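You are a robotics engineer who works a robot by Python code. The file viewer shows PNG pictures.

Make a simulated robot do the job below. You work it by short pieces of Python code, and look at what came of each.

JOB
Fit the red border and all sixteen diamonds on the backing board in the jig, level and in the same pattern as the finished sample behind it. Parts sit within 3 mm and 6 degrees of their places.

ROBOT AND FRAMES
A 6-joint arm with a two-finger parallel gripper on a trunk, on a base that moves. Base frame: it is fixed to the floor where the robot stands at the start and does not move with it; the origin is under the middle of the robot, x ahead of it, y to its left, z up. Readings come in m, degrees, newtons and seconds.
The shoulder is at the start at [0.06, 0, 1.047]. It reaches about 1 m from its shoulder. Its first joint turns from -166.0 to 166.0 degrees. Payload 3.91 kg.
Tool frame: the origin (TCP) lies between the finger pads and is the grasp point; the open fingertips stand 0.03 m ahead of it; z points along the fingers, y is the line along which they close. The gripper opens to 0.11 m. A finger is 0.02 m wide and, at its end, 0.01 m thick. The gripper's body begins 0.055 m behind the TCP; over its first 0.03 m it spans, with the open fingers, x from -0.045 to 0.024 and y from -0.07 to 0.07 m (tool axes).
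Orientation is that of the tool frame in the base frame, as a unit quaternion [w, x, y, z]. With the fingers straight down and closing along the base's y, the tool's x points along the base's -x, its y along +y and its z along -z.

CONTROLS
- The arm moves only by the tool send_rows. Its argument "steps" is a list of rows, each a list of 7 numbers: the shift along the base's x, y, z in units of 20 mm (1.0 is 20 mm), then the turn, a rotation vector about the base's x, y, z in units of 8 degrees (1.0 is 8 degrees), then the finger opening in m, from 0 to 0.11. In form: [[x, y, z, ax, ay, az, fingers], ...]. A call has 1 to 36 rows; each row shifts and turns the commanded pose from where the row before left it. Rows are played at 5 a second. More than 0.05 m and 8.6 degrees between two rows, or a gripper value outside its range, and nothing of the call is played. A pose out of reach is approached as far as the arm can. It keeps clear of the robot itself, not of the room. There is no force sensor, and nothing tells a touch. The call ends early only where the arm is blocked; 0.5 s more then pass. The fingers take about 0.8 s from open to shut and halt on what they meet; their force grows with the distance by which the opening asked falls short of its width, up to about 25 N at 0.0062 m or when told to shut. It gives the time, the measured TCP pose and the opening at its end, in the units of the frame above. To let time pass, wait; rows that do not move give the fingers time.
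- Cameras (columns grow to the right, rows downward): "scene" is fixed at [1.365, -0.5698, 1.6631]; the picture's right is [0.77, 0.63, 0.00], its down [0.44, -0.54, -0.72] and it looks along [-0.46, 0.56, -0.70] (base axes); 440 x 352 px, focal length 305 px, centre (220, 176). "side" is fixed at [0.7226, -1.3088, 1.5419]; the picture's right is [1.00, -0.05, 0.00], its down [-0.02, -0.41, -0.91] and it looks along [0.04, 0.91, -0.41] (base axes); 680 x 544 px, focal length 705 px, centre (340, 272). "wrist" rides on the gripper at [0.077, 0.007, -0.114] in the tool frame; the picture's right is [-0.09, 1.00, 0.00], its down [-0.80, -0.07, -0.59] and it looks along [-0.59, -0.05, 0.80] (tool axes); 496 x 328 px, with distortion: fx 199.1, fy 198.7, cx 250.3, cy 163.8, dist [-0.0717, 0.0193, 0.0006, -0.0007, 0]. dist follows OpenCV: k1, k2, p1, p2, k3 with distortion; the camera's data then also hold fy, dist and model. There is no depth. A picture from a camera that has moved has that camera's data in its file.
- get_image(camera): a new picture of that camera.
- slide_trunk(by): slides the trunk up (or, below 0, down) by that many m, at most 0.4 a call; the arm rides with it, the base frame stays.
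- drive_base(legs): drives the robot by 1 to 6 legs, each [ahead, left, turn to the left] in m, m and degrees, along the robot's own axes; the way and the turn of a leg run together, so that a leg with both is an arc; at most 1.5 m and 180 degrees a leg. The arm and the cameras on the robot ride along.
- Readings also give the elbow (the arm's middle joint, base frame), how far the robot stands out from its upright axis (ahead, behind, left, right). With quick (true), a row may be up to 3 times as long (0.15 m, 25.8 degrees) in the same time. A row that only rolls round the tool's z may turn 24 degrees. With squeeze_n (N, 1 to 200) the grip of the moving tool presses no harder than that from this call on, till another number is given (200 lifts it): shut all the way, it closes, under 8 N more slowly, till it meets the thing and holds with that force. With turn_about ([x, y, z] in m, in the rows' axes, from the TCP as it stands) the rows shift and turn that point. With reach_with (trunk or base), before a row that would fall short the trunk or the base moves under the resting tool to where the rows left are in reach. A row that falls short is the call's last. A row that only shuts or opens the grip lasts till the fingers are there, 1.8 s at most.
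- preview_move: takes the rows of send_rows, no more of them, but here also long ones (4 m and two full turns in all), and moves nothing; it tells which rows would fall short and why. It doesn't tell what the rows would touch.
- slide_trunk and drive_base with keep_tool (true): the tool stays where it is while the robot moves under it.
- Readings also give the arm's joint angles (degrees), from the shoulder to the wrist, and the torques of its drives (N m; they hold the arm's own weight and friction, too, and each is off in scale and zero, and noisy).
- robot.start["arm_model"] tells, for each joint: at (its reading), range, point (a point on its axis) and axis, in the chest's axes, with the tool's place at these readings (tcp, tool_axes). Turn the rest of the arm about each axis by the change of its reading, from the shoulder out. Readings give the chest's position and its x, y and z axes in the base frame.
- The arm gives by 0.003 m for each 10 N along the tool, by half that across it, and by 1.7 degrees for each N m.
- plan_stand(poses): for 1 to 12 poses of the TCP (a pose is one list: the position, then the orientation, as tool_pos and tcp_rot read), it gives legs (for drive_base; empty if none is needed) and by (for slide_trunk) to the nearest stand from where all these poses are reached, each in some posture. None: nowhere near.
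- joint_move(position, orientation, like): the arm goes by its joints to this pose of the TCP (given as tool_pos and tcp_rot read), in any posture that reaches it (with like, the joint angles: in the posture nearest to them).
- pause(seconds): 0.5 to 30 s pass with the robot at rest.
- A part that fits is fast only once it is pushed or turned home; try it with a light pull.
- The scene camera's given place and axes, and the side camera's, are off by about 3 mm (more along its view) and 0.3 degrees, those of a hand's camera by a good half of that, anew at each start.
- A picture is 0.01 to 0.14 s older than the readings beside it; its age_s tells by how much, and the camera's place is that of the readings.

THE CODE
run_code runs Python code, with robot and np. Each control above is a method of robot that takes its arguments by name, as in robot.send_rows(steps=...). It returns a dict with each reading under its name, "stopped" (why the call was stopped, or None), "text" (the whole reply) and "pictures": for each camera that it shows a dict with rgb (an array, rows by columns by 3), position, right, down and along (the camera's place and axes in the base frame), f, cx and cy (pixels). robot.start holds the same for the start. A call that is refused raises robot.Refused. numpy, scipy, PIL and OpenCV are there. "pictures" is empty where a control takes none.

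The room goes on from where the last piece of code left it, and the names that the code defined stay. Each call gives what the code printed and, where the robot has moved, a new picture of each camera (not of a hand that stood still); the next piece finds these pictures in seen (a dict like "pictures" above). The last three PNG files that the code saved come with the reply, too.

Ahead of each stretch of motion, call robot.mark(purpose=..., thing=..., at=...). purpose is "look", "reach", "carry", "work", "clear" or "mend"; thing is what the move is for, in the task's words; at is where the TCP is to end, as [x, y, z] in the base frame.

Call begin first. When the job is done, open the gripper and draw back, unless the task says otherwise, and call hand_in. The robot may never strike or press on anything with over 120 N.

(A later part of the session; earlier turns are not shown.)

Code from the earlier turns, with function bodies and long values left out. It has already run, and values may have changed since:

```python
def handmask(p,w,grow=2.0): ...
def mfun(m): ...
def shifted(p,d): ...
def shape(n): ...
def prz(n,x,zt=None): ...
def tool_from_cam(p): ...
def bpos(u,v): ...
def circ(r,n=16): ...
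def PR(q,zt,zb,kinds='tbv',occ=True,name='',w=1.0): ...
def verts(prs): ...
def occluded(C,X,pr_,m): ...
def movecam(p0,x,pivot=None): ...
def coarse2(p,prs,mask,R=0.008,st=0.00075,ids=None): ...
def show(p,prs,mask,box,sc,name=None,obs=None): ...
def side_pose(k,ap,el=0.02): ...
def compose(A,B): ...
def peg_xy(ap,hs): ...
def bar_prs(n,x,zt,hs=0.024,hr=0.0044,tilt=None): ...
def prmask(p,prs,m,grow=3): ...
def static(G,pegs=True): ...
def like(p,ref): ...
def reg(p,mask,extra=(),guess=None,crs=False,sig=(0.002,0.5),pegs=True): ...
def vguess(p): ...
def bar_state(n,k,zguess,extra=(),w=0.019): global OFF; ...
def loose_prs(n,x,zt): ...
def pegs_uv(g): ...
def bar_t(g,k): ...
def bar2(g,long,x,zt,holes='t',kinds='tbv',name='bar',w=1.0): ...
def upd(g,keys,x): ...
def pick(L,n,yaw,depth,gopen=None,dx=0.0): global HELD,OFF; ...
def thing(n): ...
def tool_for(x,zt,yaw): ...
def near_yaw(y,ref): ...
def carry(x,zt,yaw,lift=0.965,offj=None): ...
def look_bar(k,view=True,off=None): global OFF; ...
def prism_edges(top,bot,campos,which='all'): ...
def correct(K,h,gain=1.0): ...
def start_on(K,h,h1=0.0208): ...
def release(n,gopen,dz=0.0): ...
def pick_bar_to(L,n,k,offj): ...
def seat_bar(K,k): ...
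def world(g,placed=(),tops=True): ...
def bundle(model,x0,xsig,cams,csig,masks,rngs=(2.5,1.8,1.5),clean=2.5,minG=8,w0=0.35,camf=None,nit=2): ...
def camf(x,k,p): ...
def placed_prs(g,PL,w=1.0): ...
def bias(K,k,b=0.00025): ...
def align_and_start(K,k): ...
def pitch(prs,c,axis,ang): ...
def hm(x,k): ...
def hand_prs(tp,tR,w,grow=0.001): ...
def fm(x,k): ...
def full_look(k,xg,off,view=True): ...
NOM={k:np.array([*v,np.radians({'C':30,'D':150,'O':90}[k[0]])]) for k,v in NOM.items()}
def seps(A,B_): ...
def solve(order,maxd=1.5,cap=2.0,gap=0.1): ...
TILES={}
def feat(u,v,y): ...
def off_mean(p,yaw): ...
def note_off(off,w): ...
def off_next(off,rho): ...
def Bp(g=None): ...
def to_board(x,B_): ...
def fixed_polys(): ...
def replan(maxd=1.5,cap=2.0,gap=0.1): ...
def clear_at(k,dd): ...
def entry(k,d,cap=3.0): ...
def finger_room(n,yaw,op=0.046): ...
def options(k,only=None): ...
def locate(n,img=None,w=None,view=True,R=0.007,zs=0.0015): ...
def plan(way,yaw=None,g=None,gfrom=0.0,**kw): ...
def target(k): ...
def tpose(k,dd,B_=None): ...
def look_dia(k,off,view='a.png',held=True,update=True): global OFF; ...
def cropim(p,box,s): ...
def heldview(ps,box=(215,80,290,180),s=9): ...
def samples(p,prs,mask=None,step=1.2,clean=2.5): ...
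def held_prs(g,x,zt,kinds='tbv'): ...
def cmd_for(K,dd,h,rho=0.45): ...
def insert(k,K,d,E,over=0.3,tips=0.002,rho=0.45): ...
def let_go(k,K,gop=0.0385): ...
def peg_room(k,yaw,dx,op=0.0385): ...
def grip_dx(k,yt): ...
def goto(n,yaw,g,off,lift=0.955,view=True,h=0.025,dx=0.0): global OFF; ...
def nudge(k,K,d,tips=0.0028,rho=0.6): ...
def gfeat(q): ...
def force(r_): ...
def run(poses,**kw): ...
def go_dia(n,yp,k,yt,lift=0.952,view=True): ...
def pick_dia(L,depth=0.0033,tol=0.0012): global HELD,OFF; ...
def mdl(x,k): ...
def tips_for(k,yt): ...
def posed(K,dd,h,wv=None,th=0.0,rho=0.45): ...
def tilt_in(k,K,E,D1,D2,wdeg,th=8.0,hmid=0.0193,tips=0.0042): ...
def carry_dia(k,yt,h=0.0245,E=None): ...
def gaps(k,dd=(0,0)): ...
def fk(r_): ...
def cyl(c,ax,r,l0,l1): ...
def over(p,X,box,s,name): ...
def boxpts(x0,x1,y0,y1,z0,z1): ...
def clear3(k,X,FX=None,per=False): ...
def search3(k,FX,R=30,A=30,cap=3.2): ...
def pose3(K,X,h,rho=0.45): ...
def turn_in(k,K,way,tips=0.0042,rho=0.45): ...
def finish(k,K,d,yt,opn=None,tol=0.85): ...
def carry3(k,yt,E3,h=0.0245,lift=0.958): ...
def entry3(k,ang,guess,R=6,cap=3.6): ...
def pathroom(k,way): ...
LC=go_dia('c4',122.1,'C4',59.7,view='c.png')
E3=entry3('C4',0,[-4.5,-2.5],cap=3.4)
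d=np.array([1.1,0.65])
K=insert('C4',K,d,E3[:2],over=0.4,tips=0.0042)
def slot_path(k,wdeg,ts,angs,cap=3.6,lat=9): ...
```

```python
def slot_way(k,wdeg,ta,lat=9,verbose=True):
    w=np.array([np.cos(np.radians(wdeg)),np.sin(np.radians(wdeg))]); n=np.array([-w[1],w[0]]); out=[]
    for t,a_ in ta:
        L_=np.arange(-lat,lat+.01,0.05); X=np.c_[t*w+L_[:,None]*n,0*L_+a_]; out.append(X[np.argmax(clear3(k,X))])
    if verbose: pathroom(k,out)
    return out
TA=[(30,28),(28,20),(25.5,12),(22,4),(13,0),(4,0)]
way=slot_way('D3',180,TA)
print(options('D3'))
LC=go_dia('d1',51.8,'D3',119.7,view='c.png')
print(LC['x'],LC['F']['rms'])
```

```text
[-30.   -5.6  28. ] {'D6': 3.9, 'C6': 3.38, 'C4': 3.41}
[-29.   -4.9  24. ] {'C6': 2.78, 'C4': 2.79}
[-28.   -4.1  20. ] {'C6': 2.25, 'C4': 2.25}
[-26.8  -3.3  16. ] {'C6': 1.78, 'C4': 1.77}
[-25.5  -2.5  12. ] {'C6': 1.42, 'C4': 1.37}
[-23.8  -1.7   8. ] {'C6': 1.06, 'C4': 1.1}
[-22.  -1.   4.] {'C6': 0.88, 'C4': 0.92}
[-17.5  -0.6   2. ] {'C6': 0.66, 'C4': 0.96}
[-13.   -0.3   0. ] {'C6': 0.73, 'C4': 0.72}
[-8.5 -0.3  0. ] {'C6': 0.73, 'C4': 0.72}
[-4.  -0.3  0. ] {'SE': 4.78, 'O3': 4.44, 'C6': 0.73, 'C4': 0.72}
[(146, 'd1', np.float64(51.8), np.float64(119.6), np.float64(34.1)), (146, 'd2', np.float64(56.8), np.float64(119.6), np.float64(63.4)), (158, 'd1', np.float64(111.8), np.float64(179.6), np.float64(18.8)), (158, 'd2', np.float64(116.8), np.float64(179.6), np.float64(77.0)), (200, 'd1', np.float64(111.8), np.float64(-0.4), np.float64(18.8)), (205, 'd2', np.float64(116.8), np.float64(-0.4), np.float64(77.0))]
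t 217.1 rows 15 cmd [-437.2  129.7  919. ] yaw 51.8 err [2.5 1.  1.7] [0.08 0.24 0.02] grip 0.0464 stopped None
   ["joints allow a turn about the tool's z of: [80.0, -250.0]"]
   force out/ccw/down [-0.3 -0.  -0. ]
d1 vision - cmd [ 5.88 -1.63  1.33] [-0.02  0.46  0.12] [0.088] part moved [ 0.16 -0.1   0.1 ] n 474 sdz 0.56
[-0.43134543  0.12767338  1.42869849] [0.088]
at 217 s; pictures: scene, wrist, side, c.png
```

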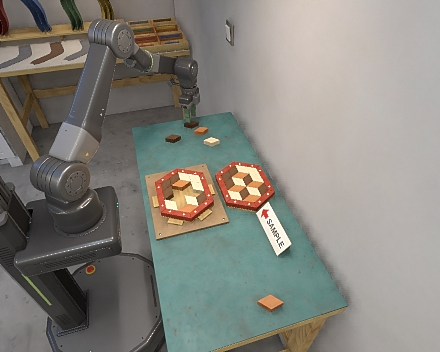

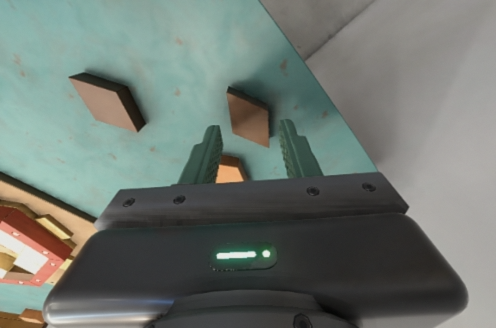

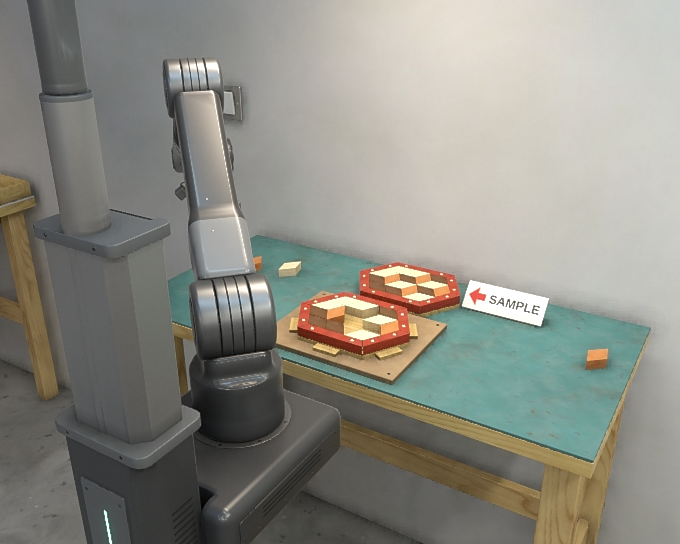

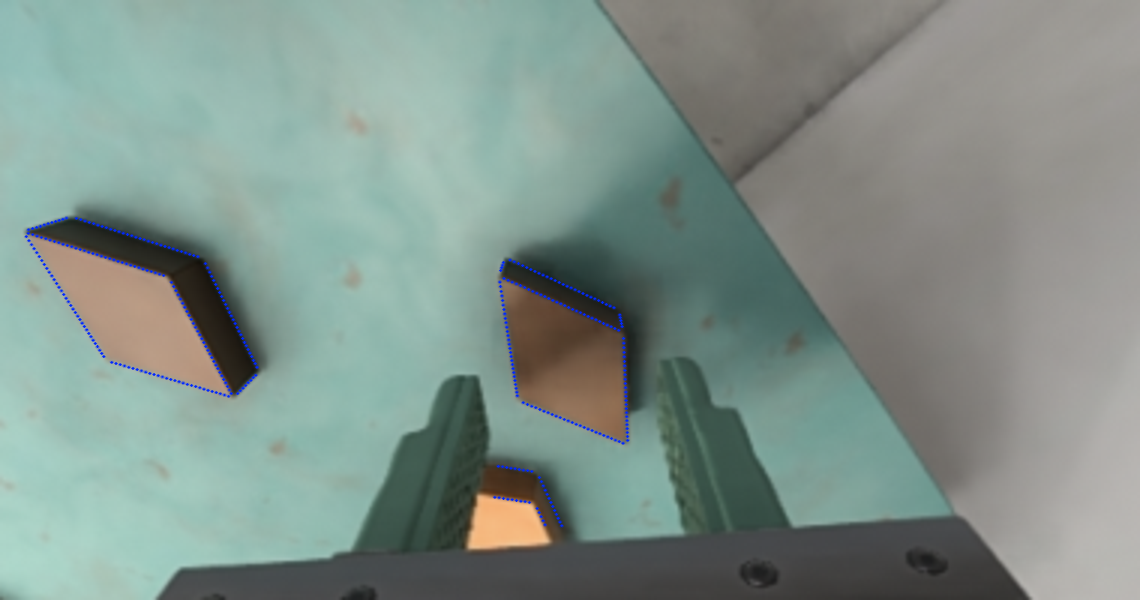

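```python
pick_dia(LC,depth=0.0033); K=carry3('D3',119.7,way[0]); d,E,c_=target('D3'); way=slot_way('D3',180,TA)
```

```text
t 218.4 rows 4 cmd [-437.1  129.5  893.2] yaw 51.7 err [3.  2.4 0.1] [-0.02  0.11 -0.37] grip 0.0464 stopped None
   ["joints allow a turn about the tool's z of: [80.0, -250.0]"]
   force out/ccw/down [0.3 0.4 0.4]
d1 vision - cmd [ 6.03 -1.67  0.53] [-0.06  0.43 -0.06] [0.086] part moved [-0.68 -0.44  0.49] n 468 sdz 0.44
t 219.4 rows 1 cmd [-437.1  129.5  893.2] yaw 51.7 err [ 2.6  2.3 -0.2] [-0.26  0.19 -0.37] grip 0.0332 stopped None
   ["joints allow a turn about the tool's z of: [80.0, -250.0]"]
   force out/ccw/down [-0.   0.2  0.2]
d1 vision - cmd [ 5.95 -1.61  0.39] [-0.12  0.33 -0.14] [0.069] part moved [-0.55 -0.58  0.27] n 407 sdz 0.57
held top centre in tool [ 0.91 -0.   26.35] angle 30.53 depth 3.6
t 223.5 rows 15 cmd [ 14.9 -20.9 937.6] yaw 147.2 err [-0.7  1.5  0.1] [ 0.06  0.1  -0.31] grip 0.0332 stopped None
   ["joints allow a turn about the tool's z of: [220.0, -120.0]"]
   force out/ccw/down [-0.5  0.8  0.1]
vision - cmd [ 3.11 -0.2  -0.92] [-0.19  0.16 -0.22] [0.085] board [-0.01 -0.04 -0.03] moved {}
  held - predicted [ 0.08  0.14 -0.1   0.06] [0.111] | from nominal [-31.42  -4.93] 27.70 deg height 23.2 tips 19.5 room -3.98 [-0.86, -13.87, 1.37, -3.97, -0.6, 0.13, -0.05]
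room now [2.89]
D3 target [0.01 0.01] entry [ 0.01 -0.19] room 0.68 later {'O1': 0.5, 'O4': 0.8, 'D2': 0.9, 'C5': 0.7}
[-30.   -5.6  28. ] {'D6': 3.95, 'C6': 3.4, 'C4': 3.44}
[-29.   -4.8  24. ] {'C6': 2.79, 'C4': 2.82}
[-28.   -4.1  20. ] {'C6': 2.26, 'C4': 2.28}
[-26.8  -3.3  16. ] {'C6': 1.78, 'C4': 1.8}
[-25.5  -2.5  12. ] {'C6': 1.41, 'C4': 1.4}
[-23.8  -1.7   8. ] {'C6': 1.07, 'C4': 1.1}
[-22.   -0.9   4. ] {'C6': 0.9, 'C4': 0.89}
[-17.5  -0.5   2. ] {'C6': 0.68, 'C4': 0.93}
[-13.   -0.2   0. ] {'C6': 0.75, 'C4': 0.7}
[-8.5 -0.2  0. ] {'C6': 0.75, 'C4': 0.7}
[-4.  -0.2  0. ] {'SE': 4.71, 'O3': 4.61, 'C6': 0.75, 'C4': 0.7}
at 224 s; pictures: scene, wrist, side, b.png, a.png
```

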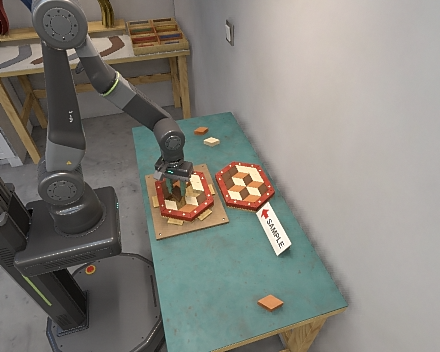

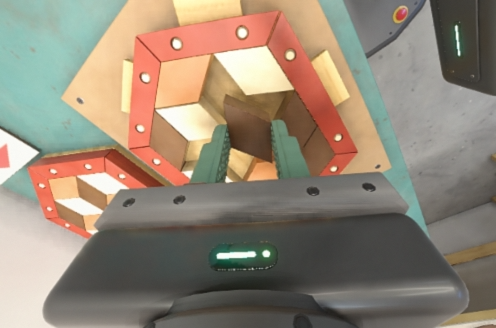

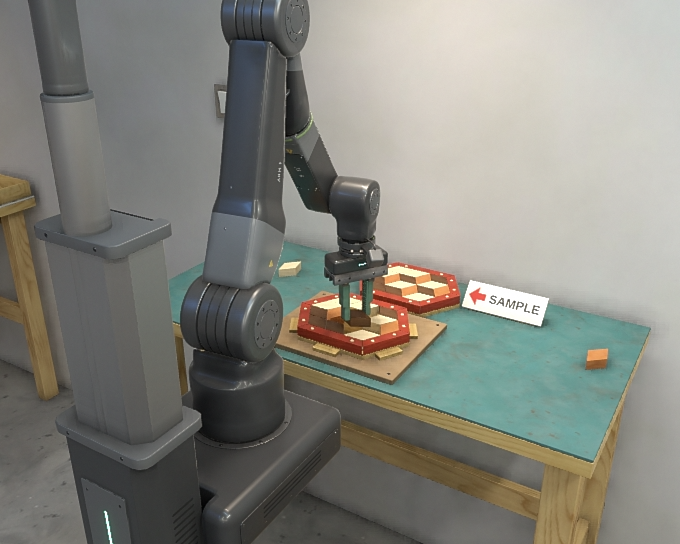

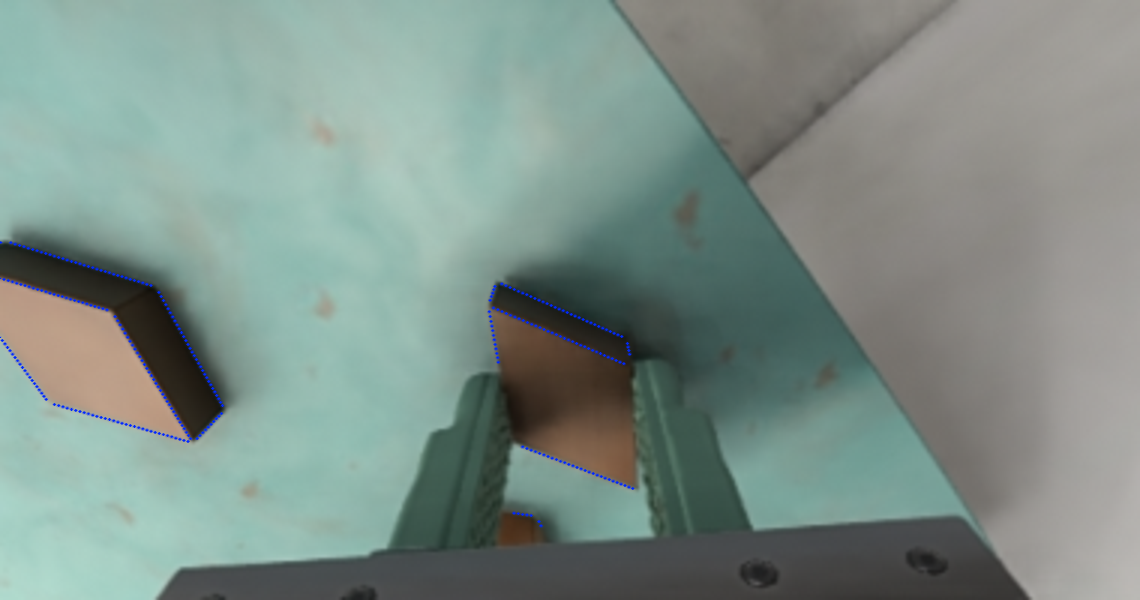

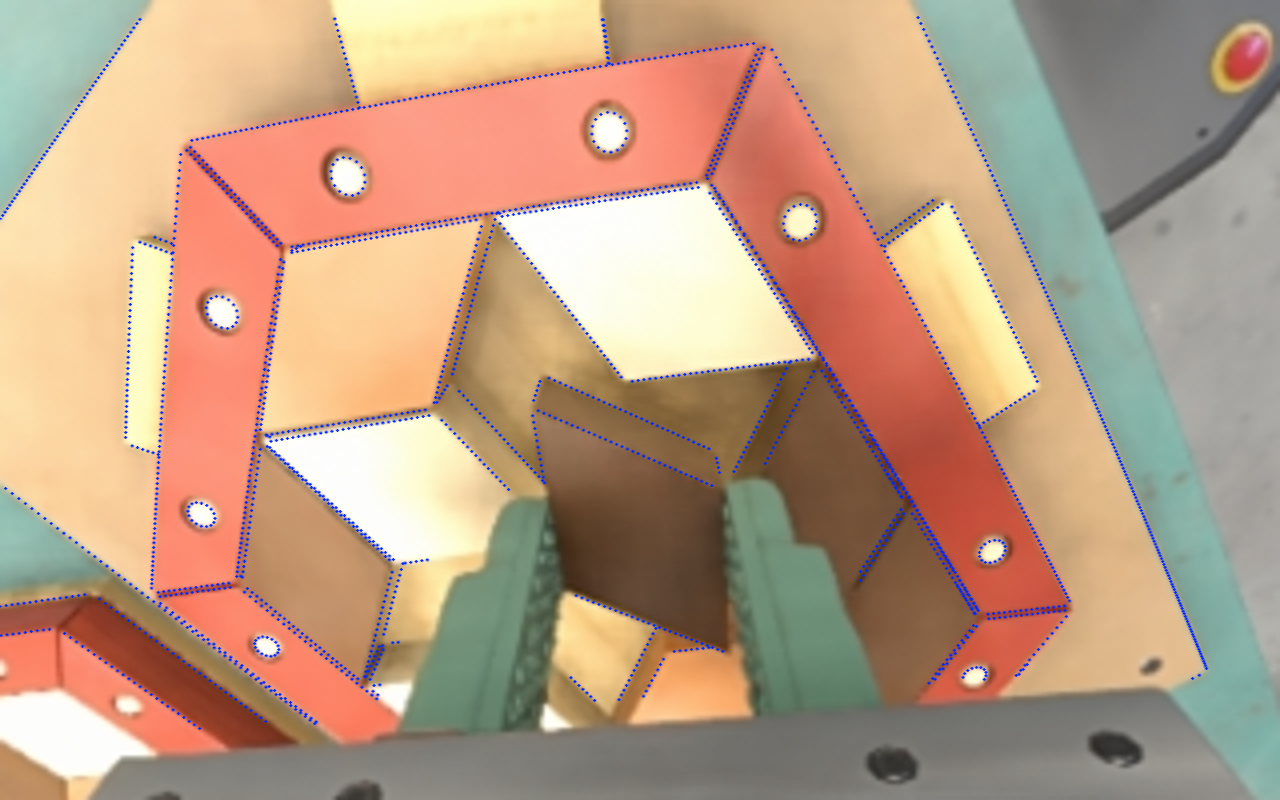

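```python
d=np.array([0.9,-0.3])
K=turn_in('D3',K,way+[np.array([1.3,-0.35,0])],tips=0.0048); K2=finish('D3',K,d,119.7,opn=180)
```

```text
t 225.6 rows 9 cmd [ 47.1 -16.1 922.3] yaw 119.5 err [1.1 2.  0.1] [ 0.1   0.4  -0.23] grip 0.0332 stopped None
   ["joints allow a turn about the tool's z of: [200.0, -140.0]"]
   force out/ccw/down [-0.7 -3.2 -1.4]
vision - cmd [ 4.22 -0.02 -0.67] [-0.25  0.42 -0.22] [0.084] board [ 0.07 -0.14  0.11] moved {}
  held - predicted [ 0.24  0.07 -0.06  0.06] [0.211] | from nominal [ 1.36 -0.04] -0.09 deg height 8.2 tips 4.4 room -0.12 [0.5, -15.62, 1.45, -3.11, -0.96, 0.17, 0.0]
t 226.7 rows 1 cmd [ 47.1 -16.1 922.3] yaw 119.5 err [ 1.4  2.5 -0.6] [-0.24  0.09 -0.15] grip 0.0385 stopped None
   ["joints allow a turn about the tool's z of: [200.0, -140.0]"]
   force out/ccw/down [-0.  -0.6  0.7]
vision - cmd [ 5.22 -0.18 -0.24] [-0.34  0.03 -0.18] [0.074] board [ 0.15 -0.24  0.13] moved {}
D3 lies at [ 1.35 -0.05 -0.1 ]
at 227 s; pictures: scene, wrist, side, a.png, b.png
```

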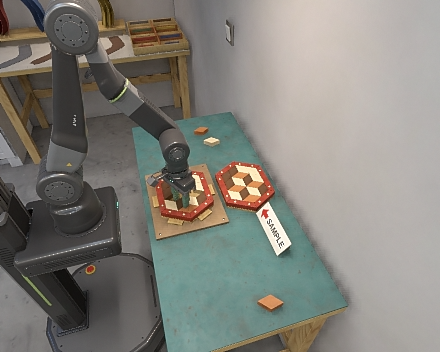

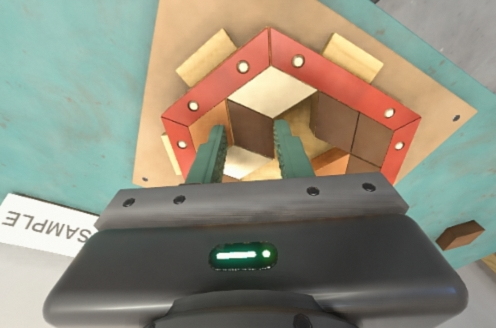

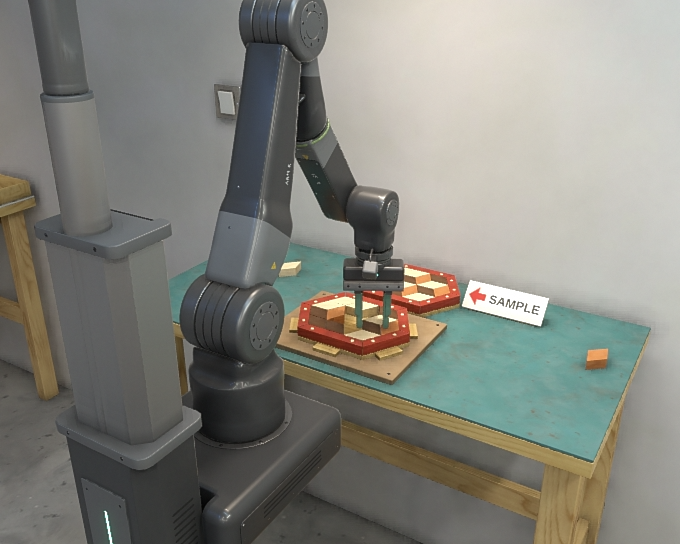

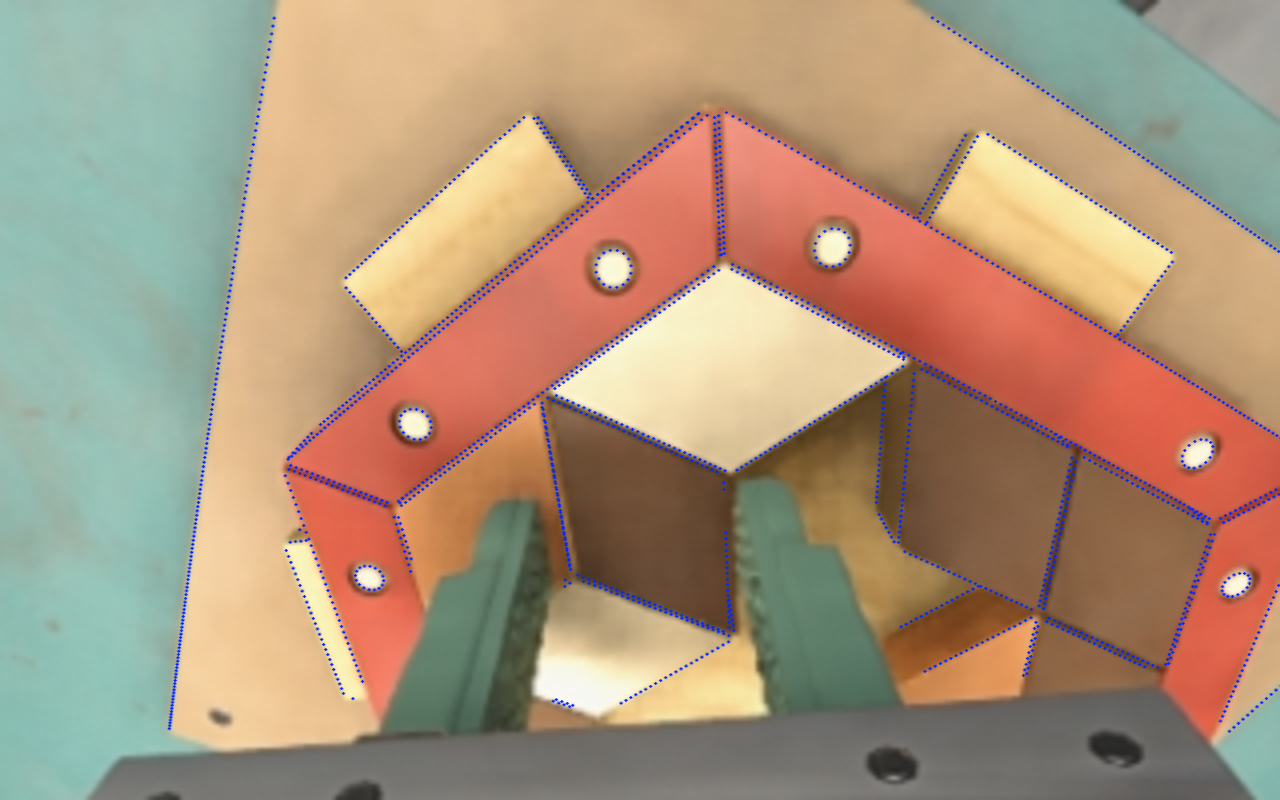

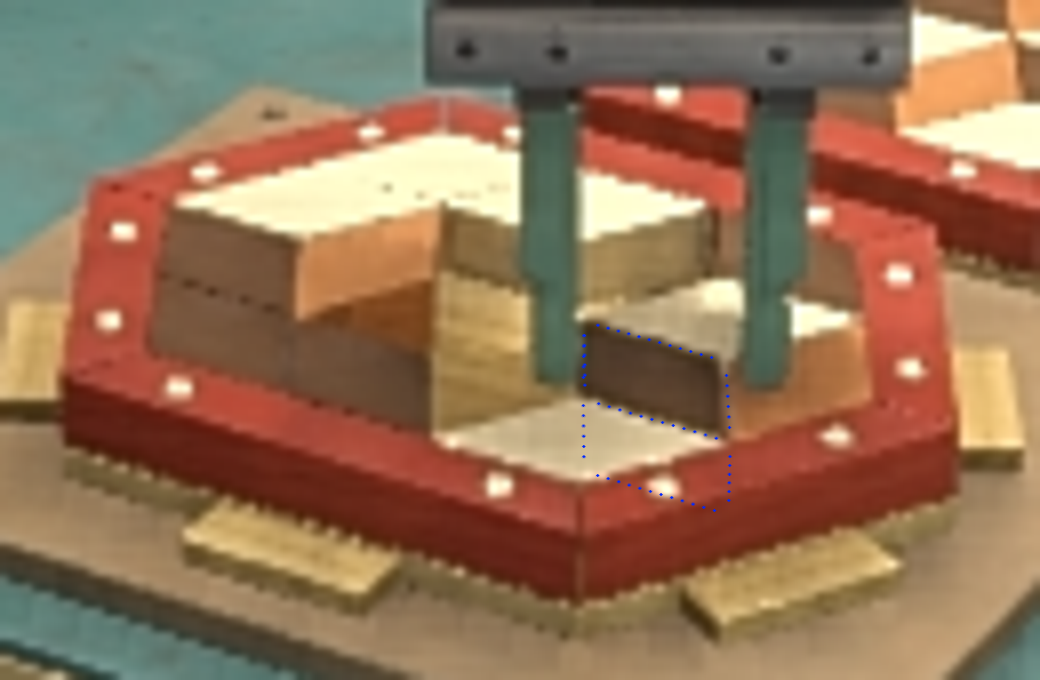

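```python
TA1=[(t,-a_) for t,a_ in TA]; way=slot_way('O1',240,TA1)
print(options('O1'))
LC=go_dia('o4',100.0,'O1',119.7,view='c.png')
print(LC['x'],LC['F']['rms'])
```

```text
[-19.8 -23.2 -28. ] {'O2': 4.1, 'C2': 3.49, 'C4': 3.5, 'D3': 4.69}
[-18.7 -22.7 -24. ] {'C2': 2.85, 'C4': 2.85}
[-17.6 -22.2 -20. ] {'C2': 2.28, 'C4': 2.29}
[-16.3 -21.5 -16. ] {'C2': 1.77, 'C4': 1.77}
[-15.  -20.8 -12. ] {'C2': 1.36, 'C4': 1.34}
[-13.4 -19.7  -8. ] {'C2': 0.98, 'C4': 1.0, 'D3': 4.71}
[-11.9 -18.6  -4. ] {'C2': 0.78, 'C4': 0.75, 'D3': 3.83}
[ -9.3 -14.8  -2. ] {'C2': 0.55, 'C4': 0.68, 'D3': 3.44}
[ -6.8 -11.1   0. ] {'C2': 0.59, 'C4': 0.63, 'D3': 2.72}
[-4.6 -7.2  0. ] {'C2': 0.56, 'C4': 0.61, 'D3': 2.74}
[-2.3 -3.3  0. ] {'C2': 0.54, 'D1': 4.28, 'C4': 0.59, 'D3': 2.77}
[(146, 'o2', np.float64(65.9), np.float64(59.7), np.float64(43.2)), (146, 'o2', np.float64(125.9), np.float64(119.7), np.float64(40.6)), (146, 'o4', np.float64(100.0), np.float64(119.7), np.float64(645.7)), (156, 'o4', np.float64(40.0), np.float64(59.7), np.float64(637.2))]
t 230.1 rows 13 cmd [433.1 137.5 919.1] yaw 100.0 err [1.3 3.  0.6] [ 0.03  0.16 -0.27] grip 0.0466 stopped None
   ["joints allow a turn about the tool's z of: [220.0, -120.0]"]
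   force out/ccw/down [0.1 1.3 0.8]
o4 vision - cmd [ 4.08  2.36 -1.05] [ 0.03  0.19 -0.17] [0.064] part moved [-0.06  0.13  0.28] n 152 sdz 0.71
[0.43761182 0.13868372 1.22666829] [0.064]
at 230 s; pictures: scene, wrist, side, c.png
```

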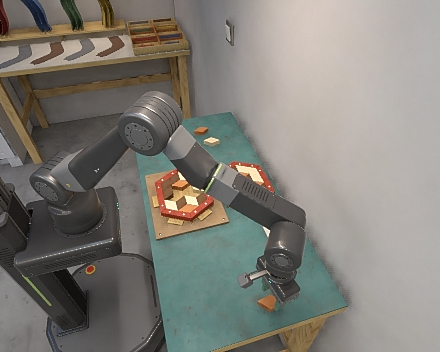

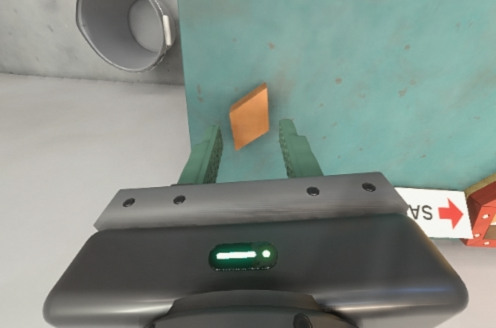

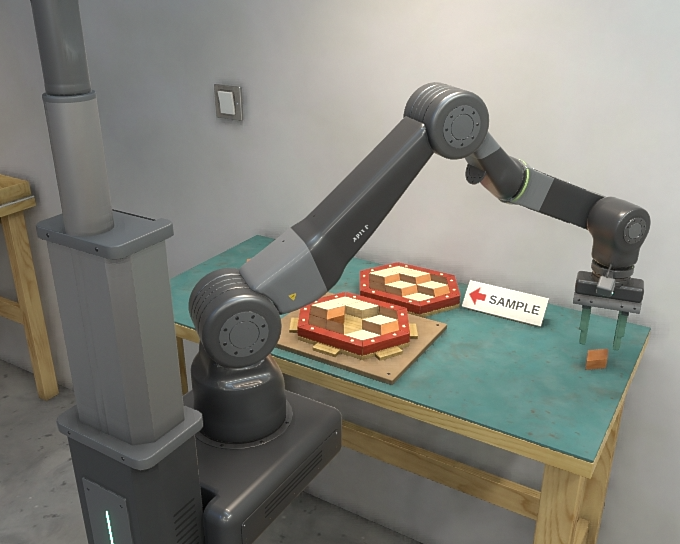

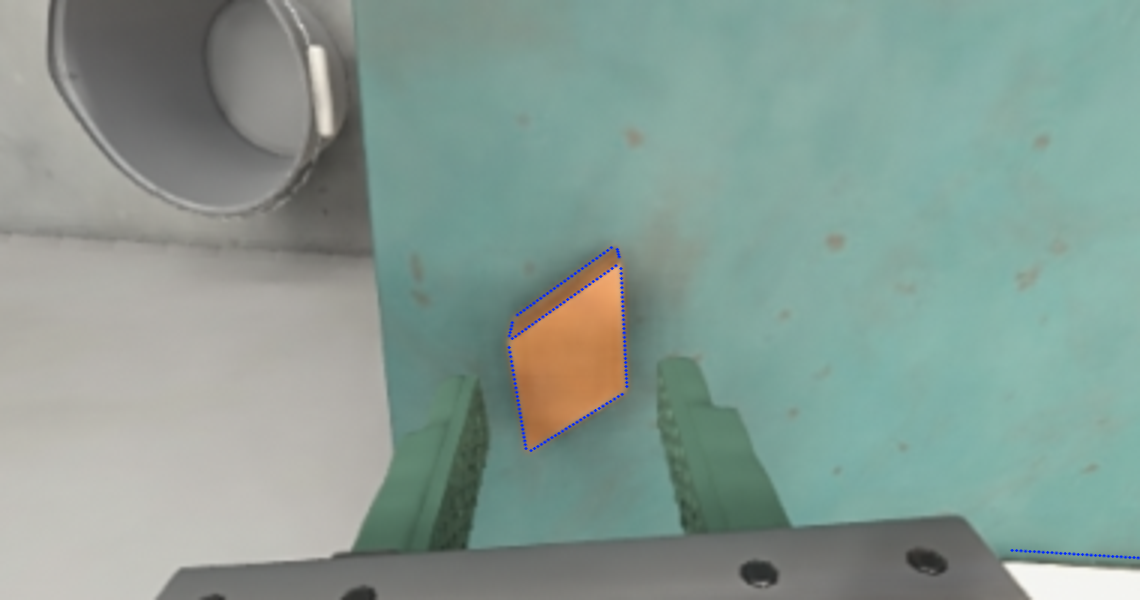

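```python
pick_dia(LC,depth=0.0033); K=carry3('O1',119.7,way[0]); d,E,c_=target('O1'); way=slot_way('O1',240,TA1)
print({k:((v-NOM[k])*[1000,1000,57.3]).round(2) for k,v in TILES.items()})
```

```text
t 231.5 rows 4 cmd [433.3 137.  894.4] yaw 100.5 err [ 1.8  3.6 -0.7] [ 0.03  0.16 -0.22] grip 0.0466 stopped None
   ["joints allow a turn about the tool's z of: [220.0, -120.0]"]
   force out/ccw/down [-0.4 -0.5  0.9]
o4 vision - cmd [ 4.08  0.58 -1.78] [-0.21 -0.01 -0.  ] [0.124] part moved [ 0.05 -0.52  0.07] n 143 sdz 0.55
depth was 0.004625493350158161
t 232.5 rows 2 cmd [433.3 137.  895.3] yaw 100.5 err [1.7 2.6 0.4] [-0.03  0.25 -0.22] grip 0.0335 stopped None
   ["joints allow a turn about the tool's z of: [220.0, -120.0]"]
   force out/ccw/down [0.  0.1 0.2]
o4 vision - cmd [ 4.61  2.5  -1.84] [-0.06  0.03  0.02] [0.08] part moved [0.2  0.33 0.22] n 90 sdz 0.63
held top centre in tool [ 0.44  0.14 26.24] angle -29.97 depth 3.8
t 236.5 rows 14 cmd [ -4.2  13.1 937.8] yaw 91.6 err [0.7 3.5 0.6] [-0.37  0.19  0.13] grip 0.0335 stopped None
   ["joints allow a turn about the tool's z of: [160.0, -180.0]"]
   force out/ccw/down [ 0.  -0.8  0.7]
vision - cmd [ 4.8   0.43 -0.8 ] [-0.26  0.14  0.15] [0.08] board [-0.04 -0.16  0.05] moved {'D3': [-0.9, -0.5, 0.3]}
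  held - predicted [ 0.3   0.02  0.02 -0.08] [0.142] | from nominal [-19.77 -22.07] -27.88 deg height 23.5 tips 19.8 room -5.19 [-0.28, -15.34, 1.36, -4.3, -0.56, 0.01, -0.09]
room now [2.5]
O1 target [0. 0.] entry [-0.4  0.1] room 0.50 later {'O4': 0.7, 'D2': 0.9, 'C5': 0.7}
[-19.8 -23.2 -28. ] {'O2': 4.03, 'C2': 3.47, 'C4': 3.45, 'D3': 4.72}
[-18.7 -22.7 -24. ] {'C2': 2.83, 'C4': 2.8}
[-17.6 -22.2 -20. ] {'C2': 2.26, 'C4': 2.24}
[-16.3 -21.5 -16. ] {'C2': 1.75, 'C4': 1.72}
[-15.  -20.8 -12. ] {'C2': 1.34, 'C4': 1.3}
[-13.4 -19.7  -8. ] {'C2': 0.96, 'C4': 0.96, 'D3': 4.5}
[-11.9 -18.6  -4. ] {'C2': 0.76, 'C4': 0.71, 'D3': 3.57}
[ -9.3 -14.8  -2. ] {'C2': 0.53, 'C4': 0.64, 'D3': 3.16}
[ -6.8 -11.1   0. ] {'C2': 0.56, 'C4': 0.6, 'D3': 2.41}
[-4.6 -7.2  0. ] {'C2': 0.56, 'C4': 0.55, 'D3': 2.41}
[-2.3 -3.3  0. ] {'C2': 0.55, 'D1': 4.27, 'C4': 0.51, 'D3': 2.41}
{'C1': array([-0.65,  0.23, -0.54]), 'C3': array([ 0.36,  0.76, -0.12]), 'D5': array([-0.68,  0.05,  0.36]), 'D4': array([-0.51,  0.34, -0.05]), 'D6': array([0.01, 0.08, 0.3 ]), 'O2': array([ 0.09, -0.77, -0.03]), 'O3': array([0.17, 0.35, 0.35]), 'C2': array([-0.1 ,  0.13, -0.07]), 'D1': array([-0.12,  0.02, -0.3 ]), 'C6': array([-0.13, -0.21, -0.41]), 'C4': array([-0.61,  0.07,  0.58]), 'D3': array([ 0.83, -0.36,  0.1 ])}
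at 237 s; pictures: scene, wrist, side, b.png, a.png
```

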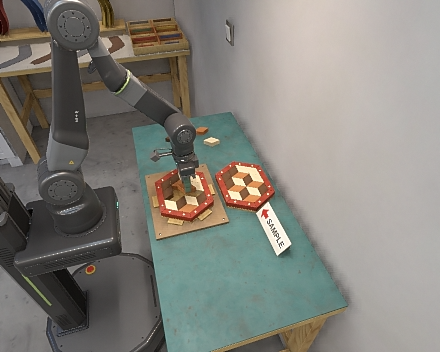

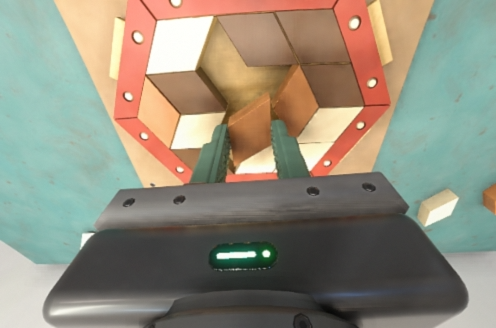

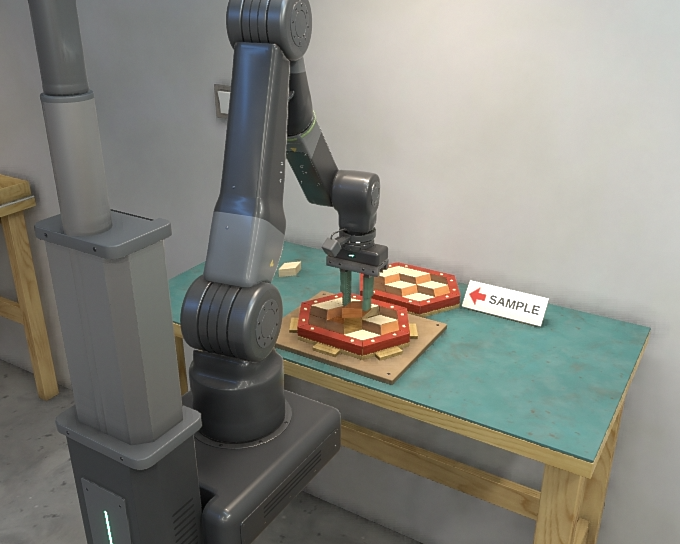

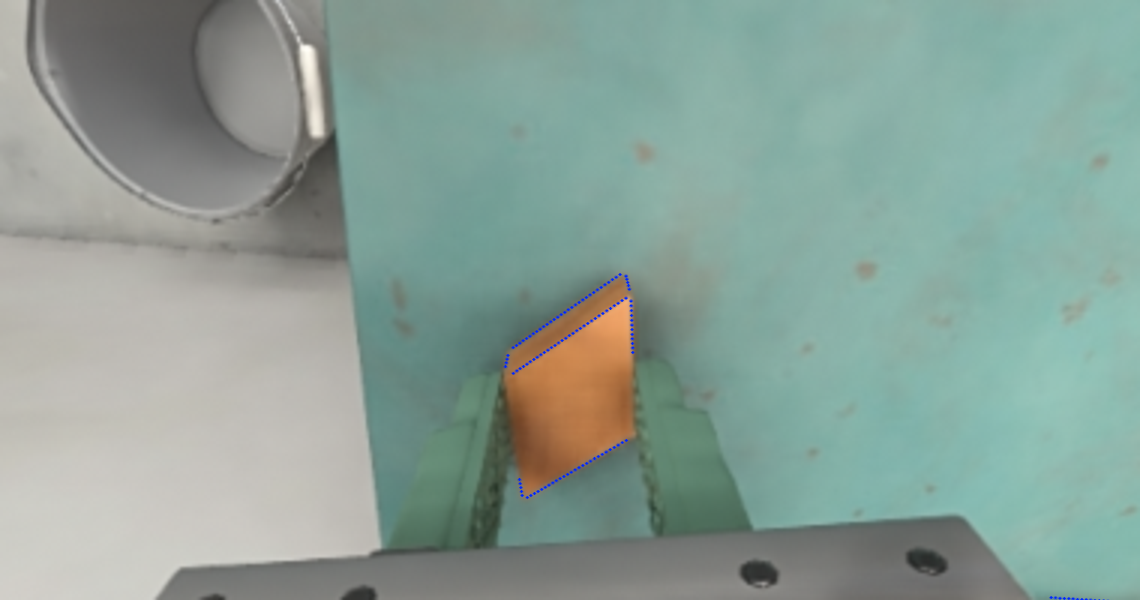

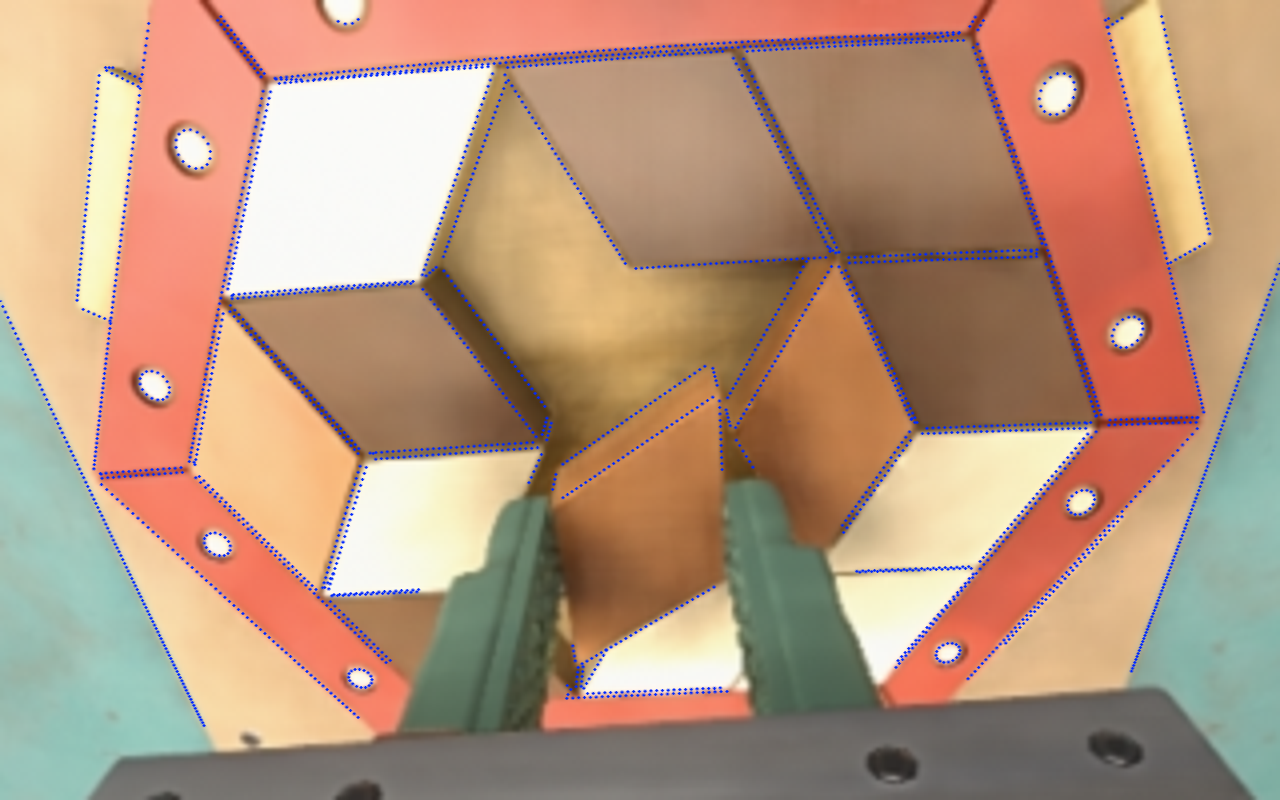

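```python
d=np.array([0.6,0.9])
K=turn_in('O1',K,way+[np.array([0.85,1.25,0])],tips=0.0048); K2=finish('O1',K,d,119.7,opn=225)
```

```text
t 238.6 rows 9 cmd [ 16.6  36.8 922.3] yaw 119.5 err [1.6 1.8 0.4] [-0.32  0.17 -0.02] grip 0.0335 stopped None
   ["joints allow a turn about the tool's z of: [190.0, -140.0]"]
   force out/ccw/down [ 3.7 -1.3  0.7]
vision - cmd [ 4.39 -1.18 -0.62] [-0.44  0.18  0.02] [0.079] board [ 0.17 -0.16  0.02] moved {'D6': [-0.5, -0.1, -0.2]}
  held - predicted [ 0.24  0.06 -0.    0.01] [0.162] | from nominal [0.42 0.12] -0.15 deg height 8.2 tips 4.5 room -0.18 [-0.07, -17.46, 1.37, -6.09, -0.87, -0.84, -0.04]
t 239.3 rows 1 cmd [ 16.6  36.8 922.3] yaw 119.5 err [1.6 2.8 0.3] [-0.08 -0.08 -0.1 ] grip 0.0383 stopped None
   ["joints allow a turn about the tool's z of: [190.0, -140.0]"]
   force out/ccw/down [ 0.2  0.1 -0.3]
vision - cmd [ 4.71  0.63 -0.17] [-0.05  0.02  0.  ] [0.075] board [ 0.06  0.02 -0.01] moved {'O1': [-0.5, -0.3, 0.1]}
O1 lies at [-0.04 -0.14 -0.06]
at 239 s; pictures: scene, wrist, side, a.png, b.png
```

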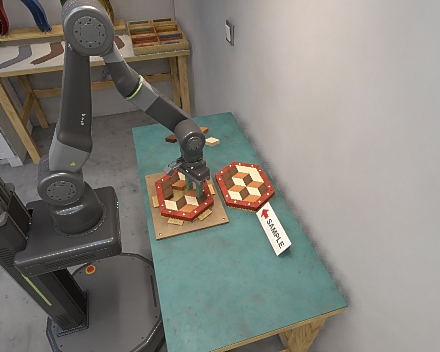

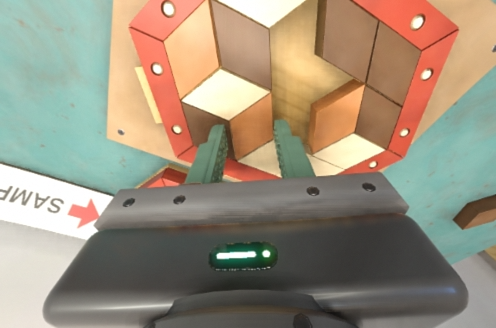

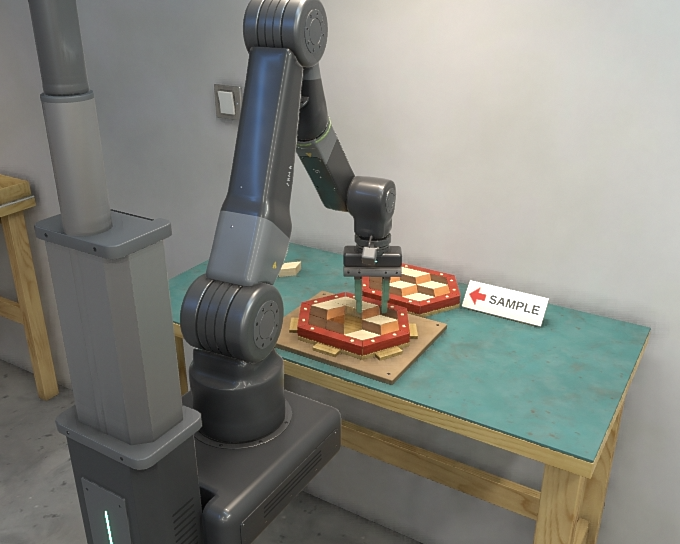

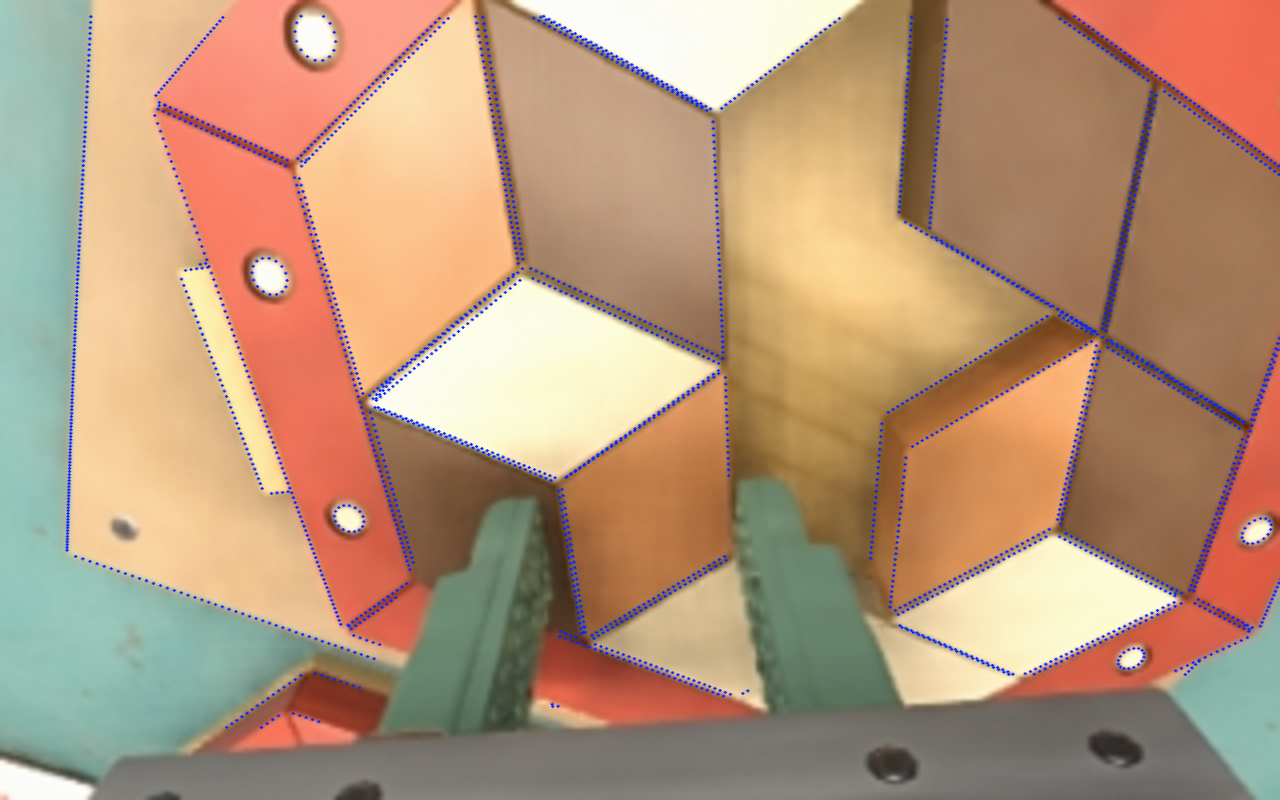

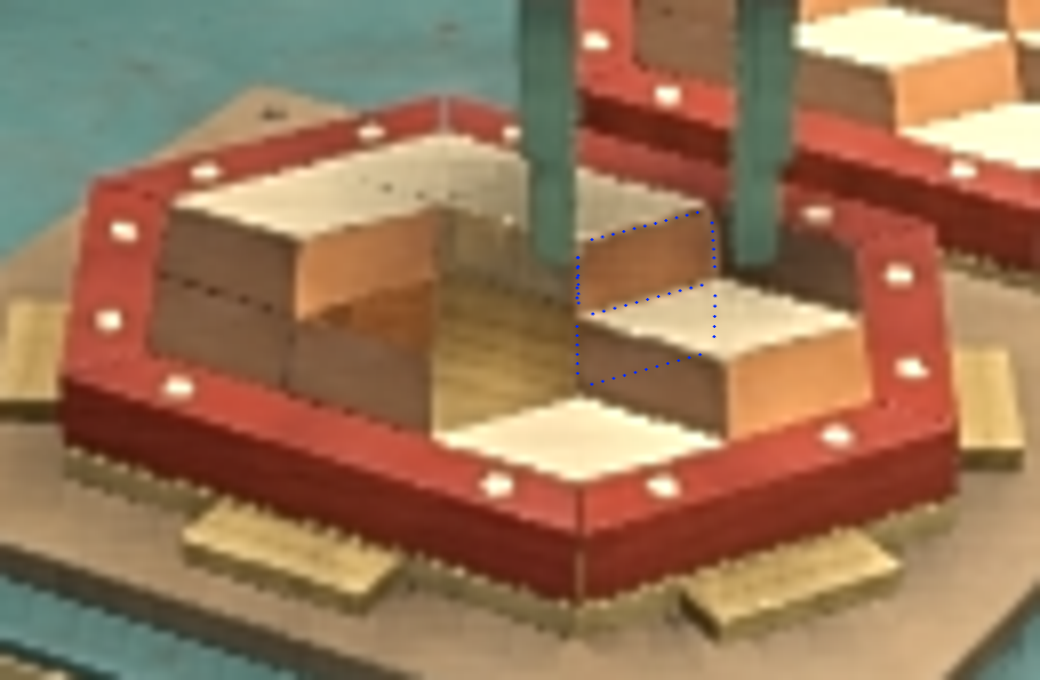

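```python
way=slot_way('O4',120,TA)
print(options('O4'))
LC=go_dia('o2',65.9,'O4',59.7,view='c.png')
print(LC['x'],LC['F']['rms'])
```

```text
[-19.8  23.2  28. ] {'D6': 3.56, 'O2': 3.88, 'C4': 3.53, 'D3': 3.94, 'O1': 3.76}
[-18.6  22.8  24. ] {'D6': 3.04, 'C4': 3.89, 'D3': 3.22, 'O1': 4.09}
[-17.4  22.3  20. ] {'D6': 2.61, 'C4': 3.98, 'D3': 2.59, 'O1': 4.13}
[-16.1  21.6  16. ] {'D6': 2.13, 'C4': 3.91, 'D3': 2.11, 'O1': 4.02}
[-14.8  20.9  12. ] {'D6': 1.75, 'C4': 3.54, 'D3': 1.72, 'O1': 3.61}
[-13.2  19.8   8. ] {'D6': 1.41, 'C4': 2.95, 'D3': 1.42, 'O1': 2.98}
[-11.7  18.7   4. ] {'D6': 1.23, 'C4': 2.0, 'D3': 1.21, 'O1': 2.0}
[-9.2 14.9  2. ] {'D6': 0.96, 'C4': 1.63, 'D3': 1.26, 'O1': 1.61}
[-6.7 11.1  0. ] {'D6': 0.89, 'C4': 0.93, 'D3': 1.25, 'O1': 0.89}
[-4.5  7.2  0. ] {'D6': 0.87, 'C4': 0.93, 'D3': 1.25, 'O1': 0.89}
[-2.2  3.3  0. ] {'S': 4.96, 'D6': 0.86, 'C6': 4.18, 'C4': 0.93, 'D3': 1.25, 'O1': 0.89}
[(146, 'o2', np.float64(65.9), np.float64(59.7), np.float64(43.2)), (146, 'o2', np.float64(125.9), np.float64(119.7), np.float64(40.6))]
t 243.2 rows 13 cmd [-373.1  160.9  919. ] yaw 65.9 err [4.1 1.8 0.7] [ 0.25 -0.05 -0.09] grip 0.0462 stopped None
   ["joints allow a turn about the tool's z of: [100.0, -230.0]"]
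   force out/ccw/down [0.2 0.1 0.4]
o2 vision - cmd [ 7.83 -1.17 -0.28] [0.14 0.19 0.  ] [0.067] part moved [ 0.68 -1.13 -0.98] n 475 sdz 0.50
[-0.36691149  0.15821684  1.65694495] [0.067]
at 243 s; pictures: scene, wrist, side, c.png
```

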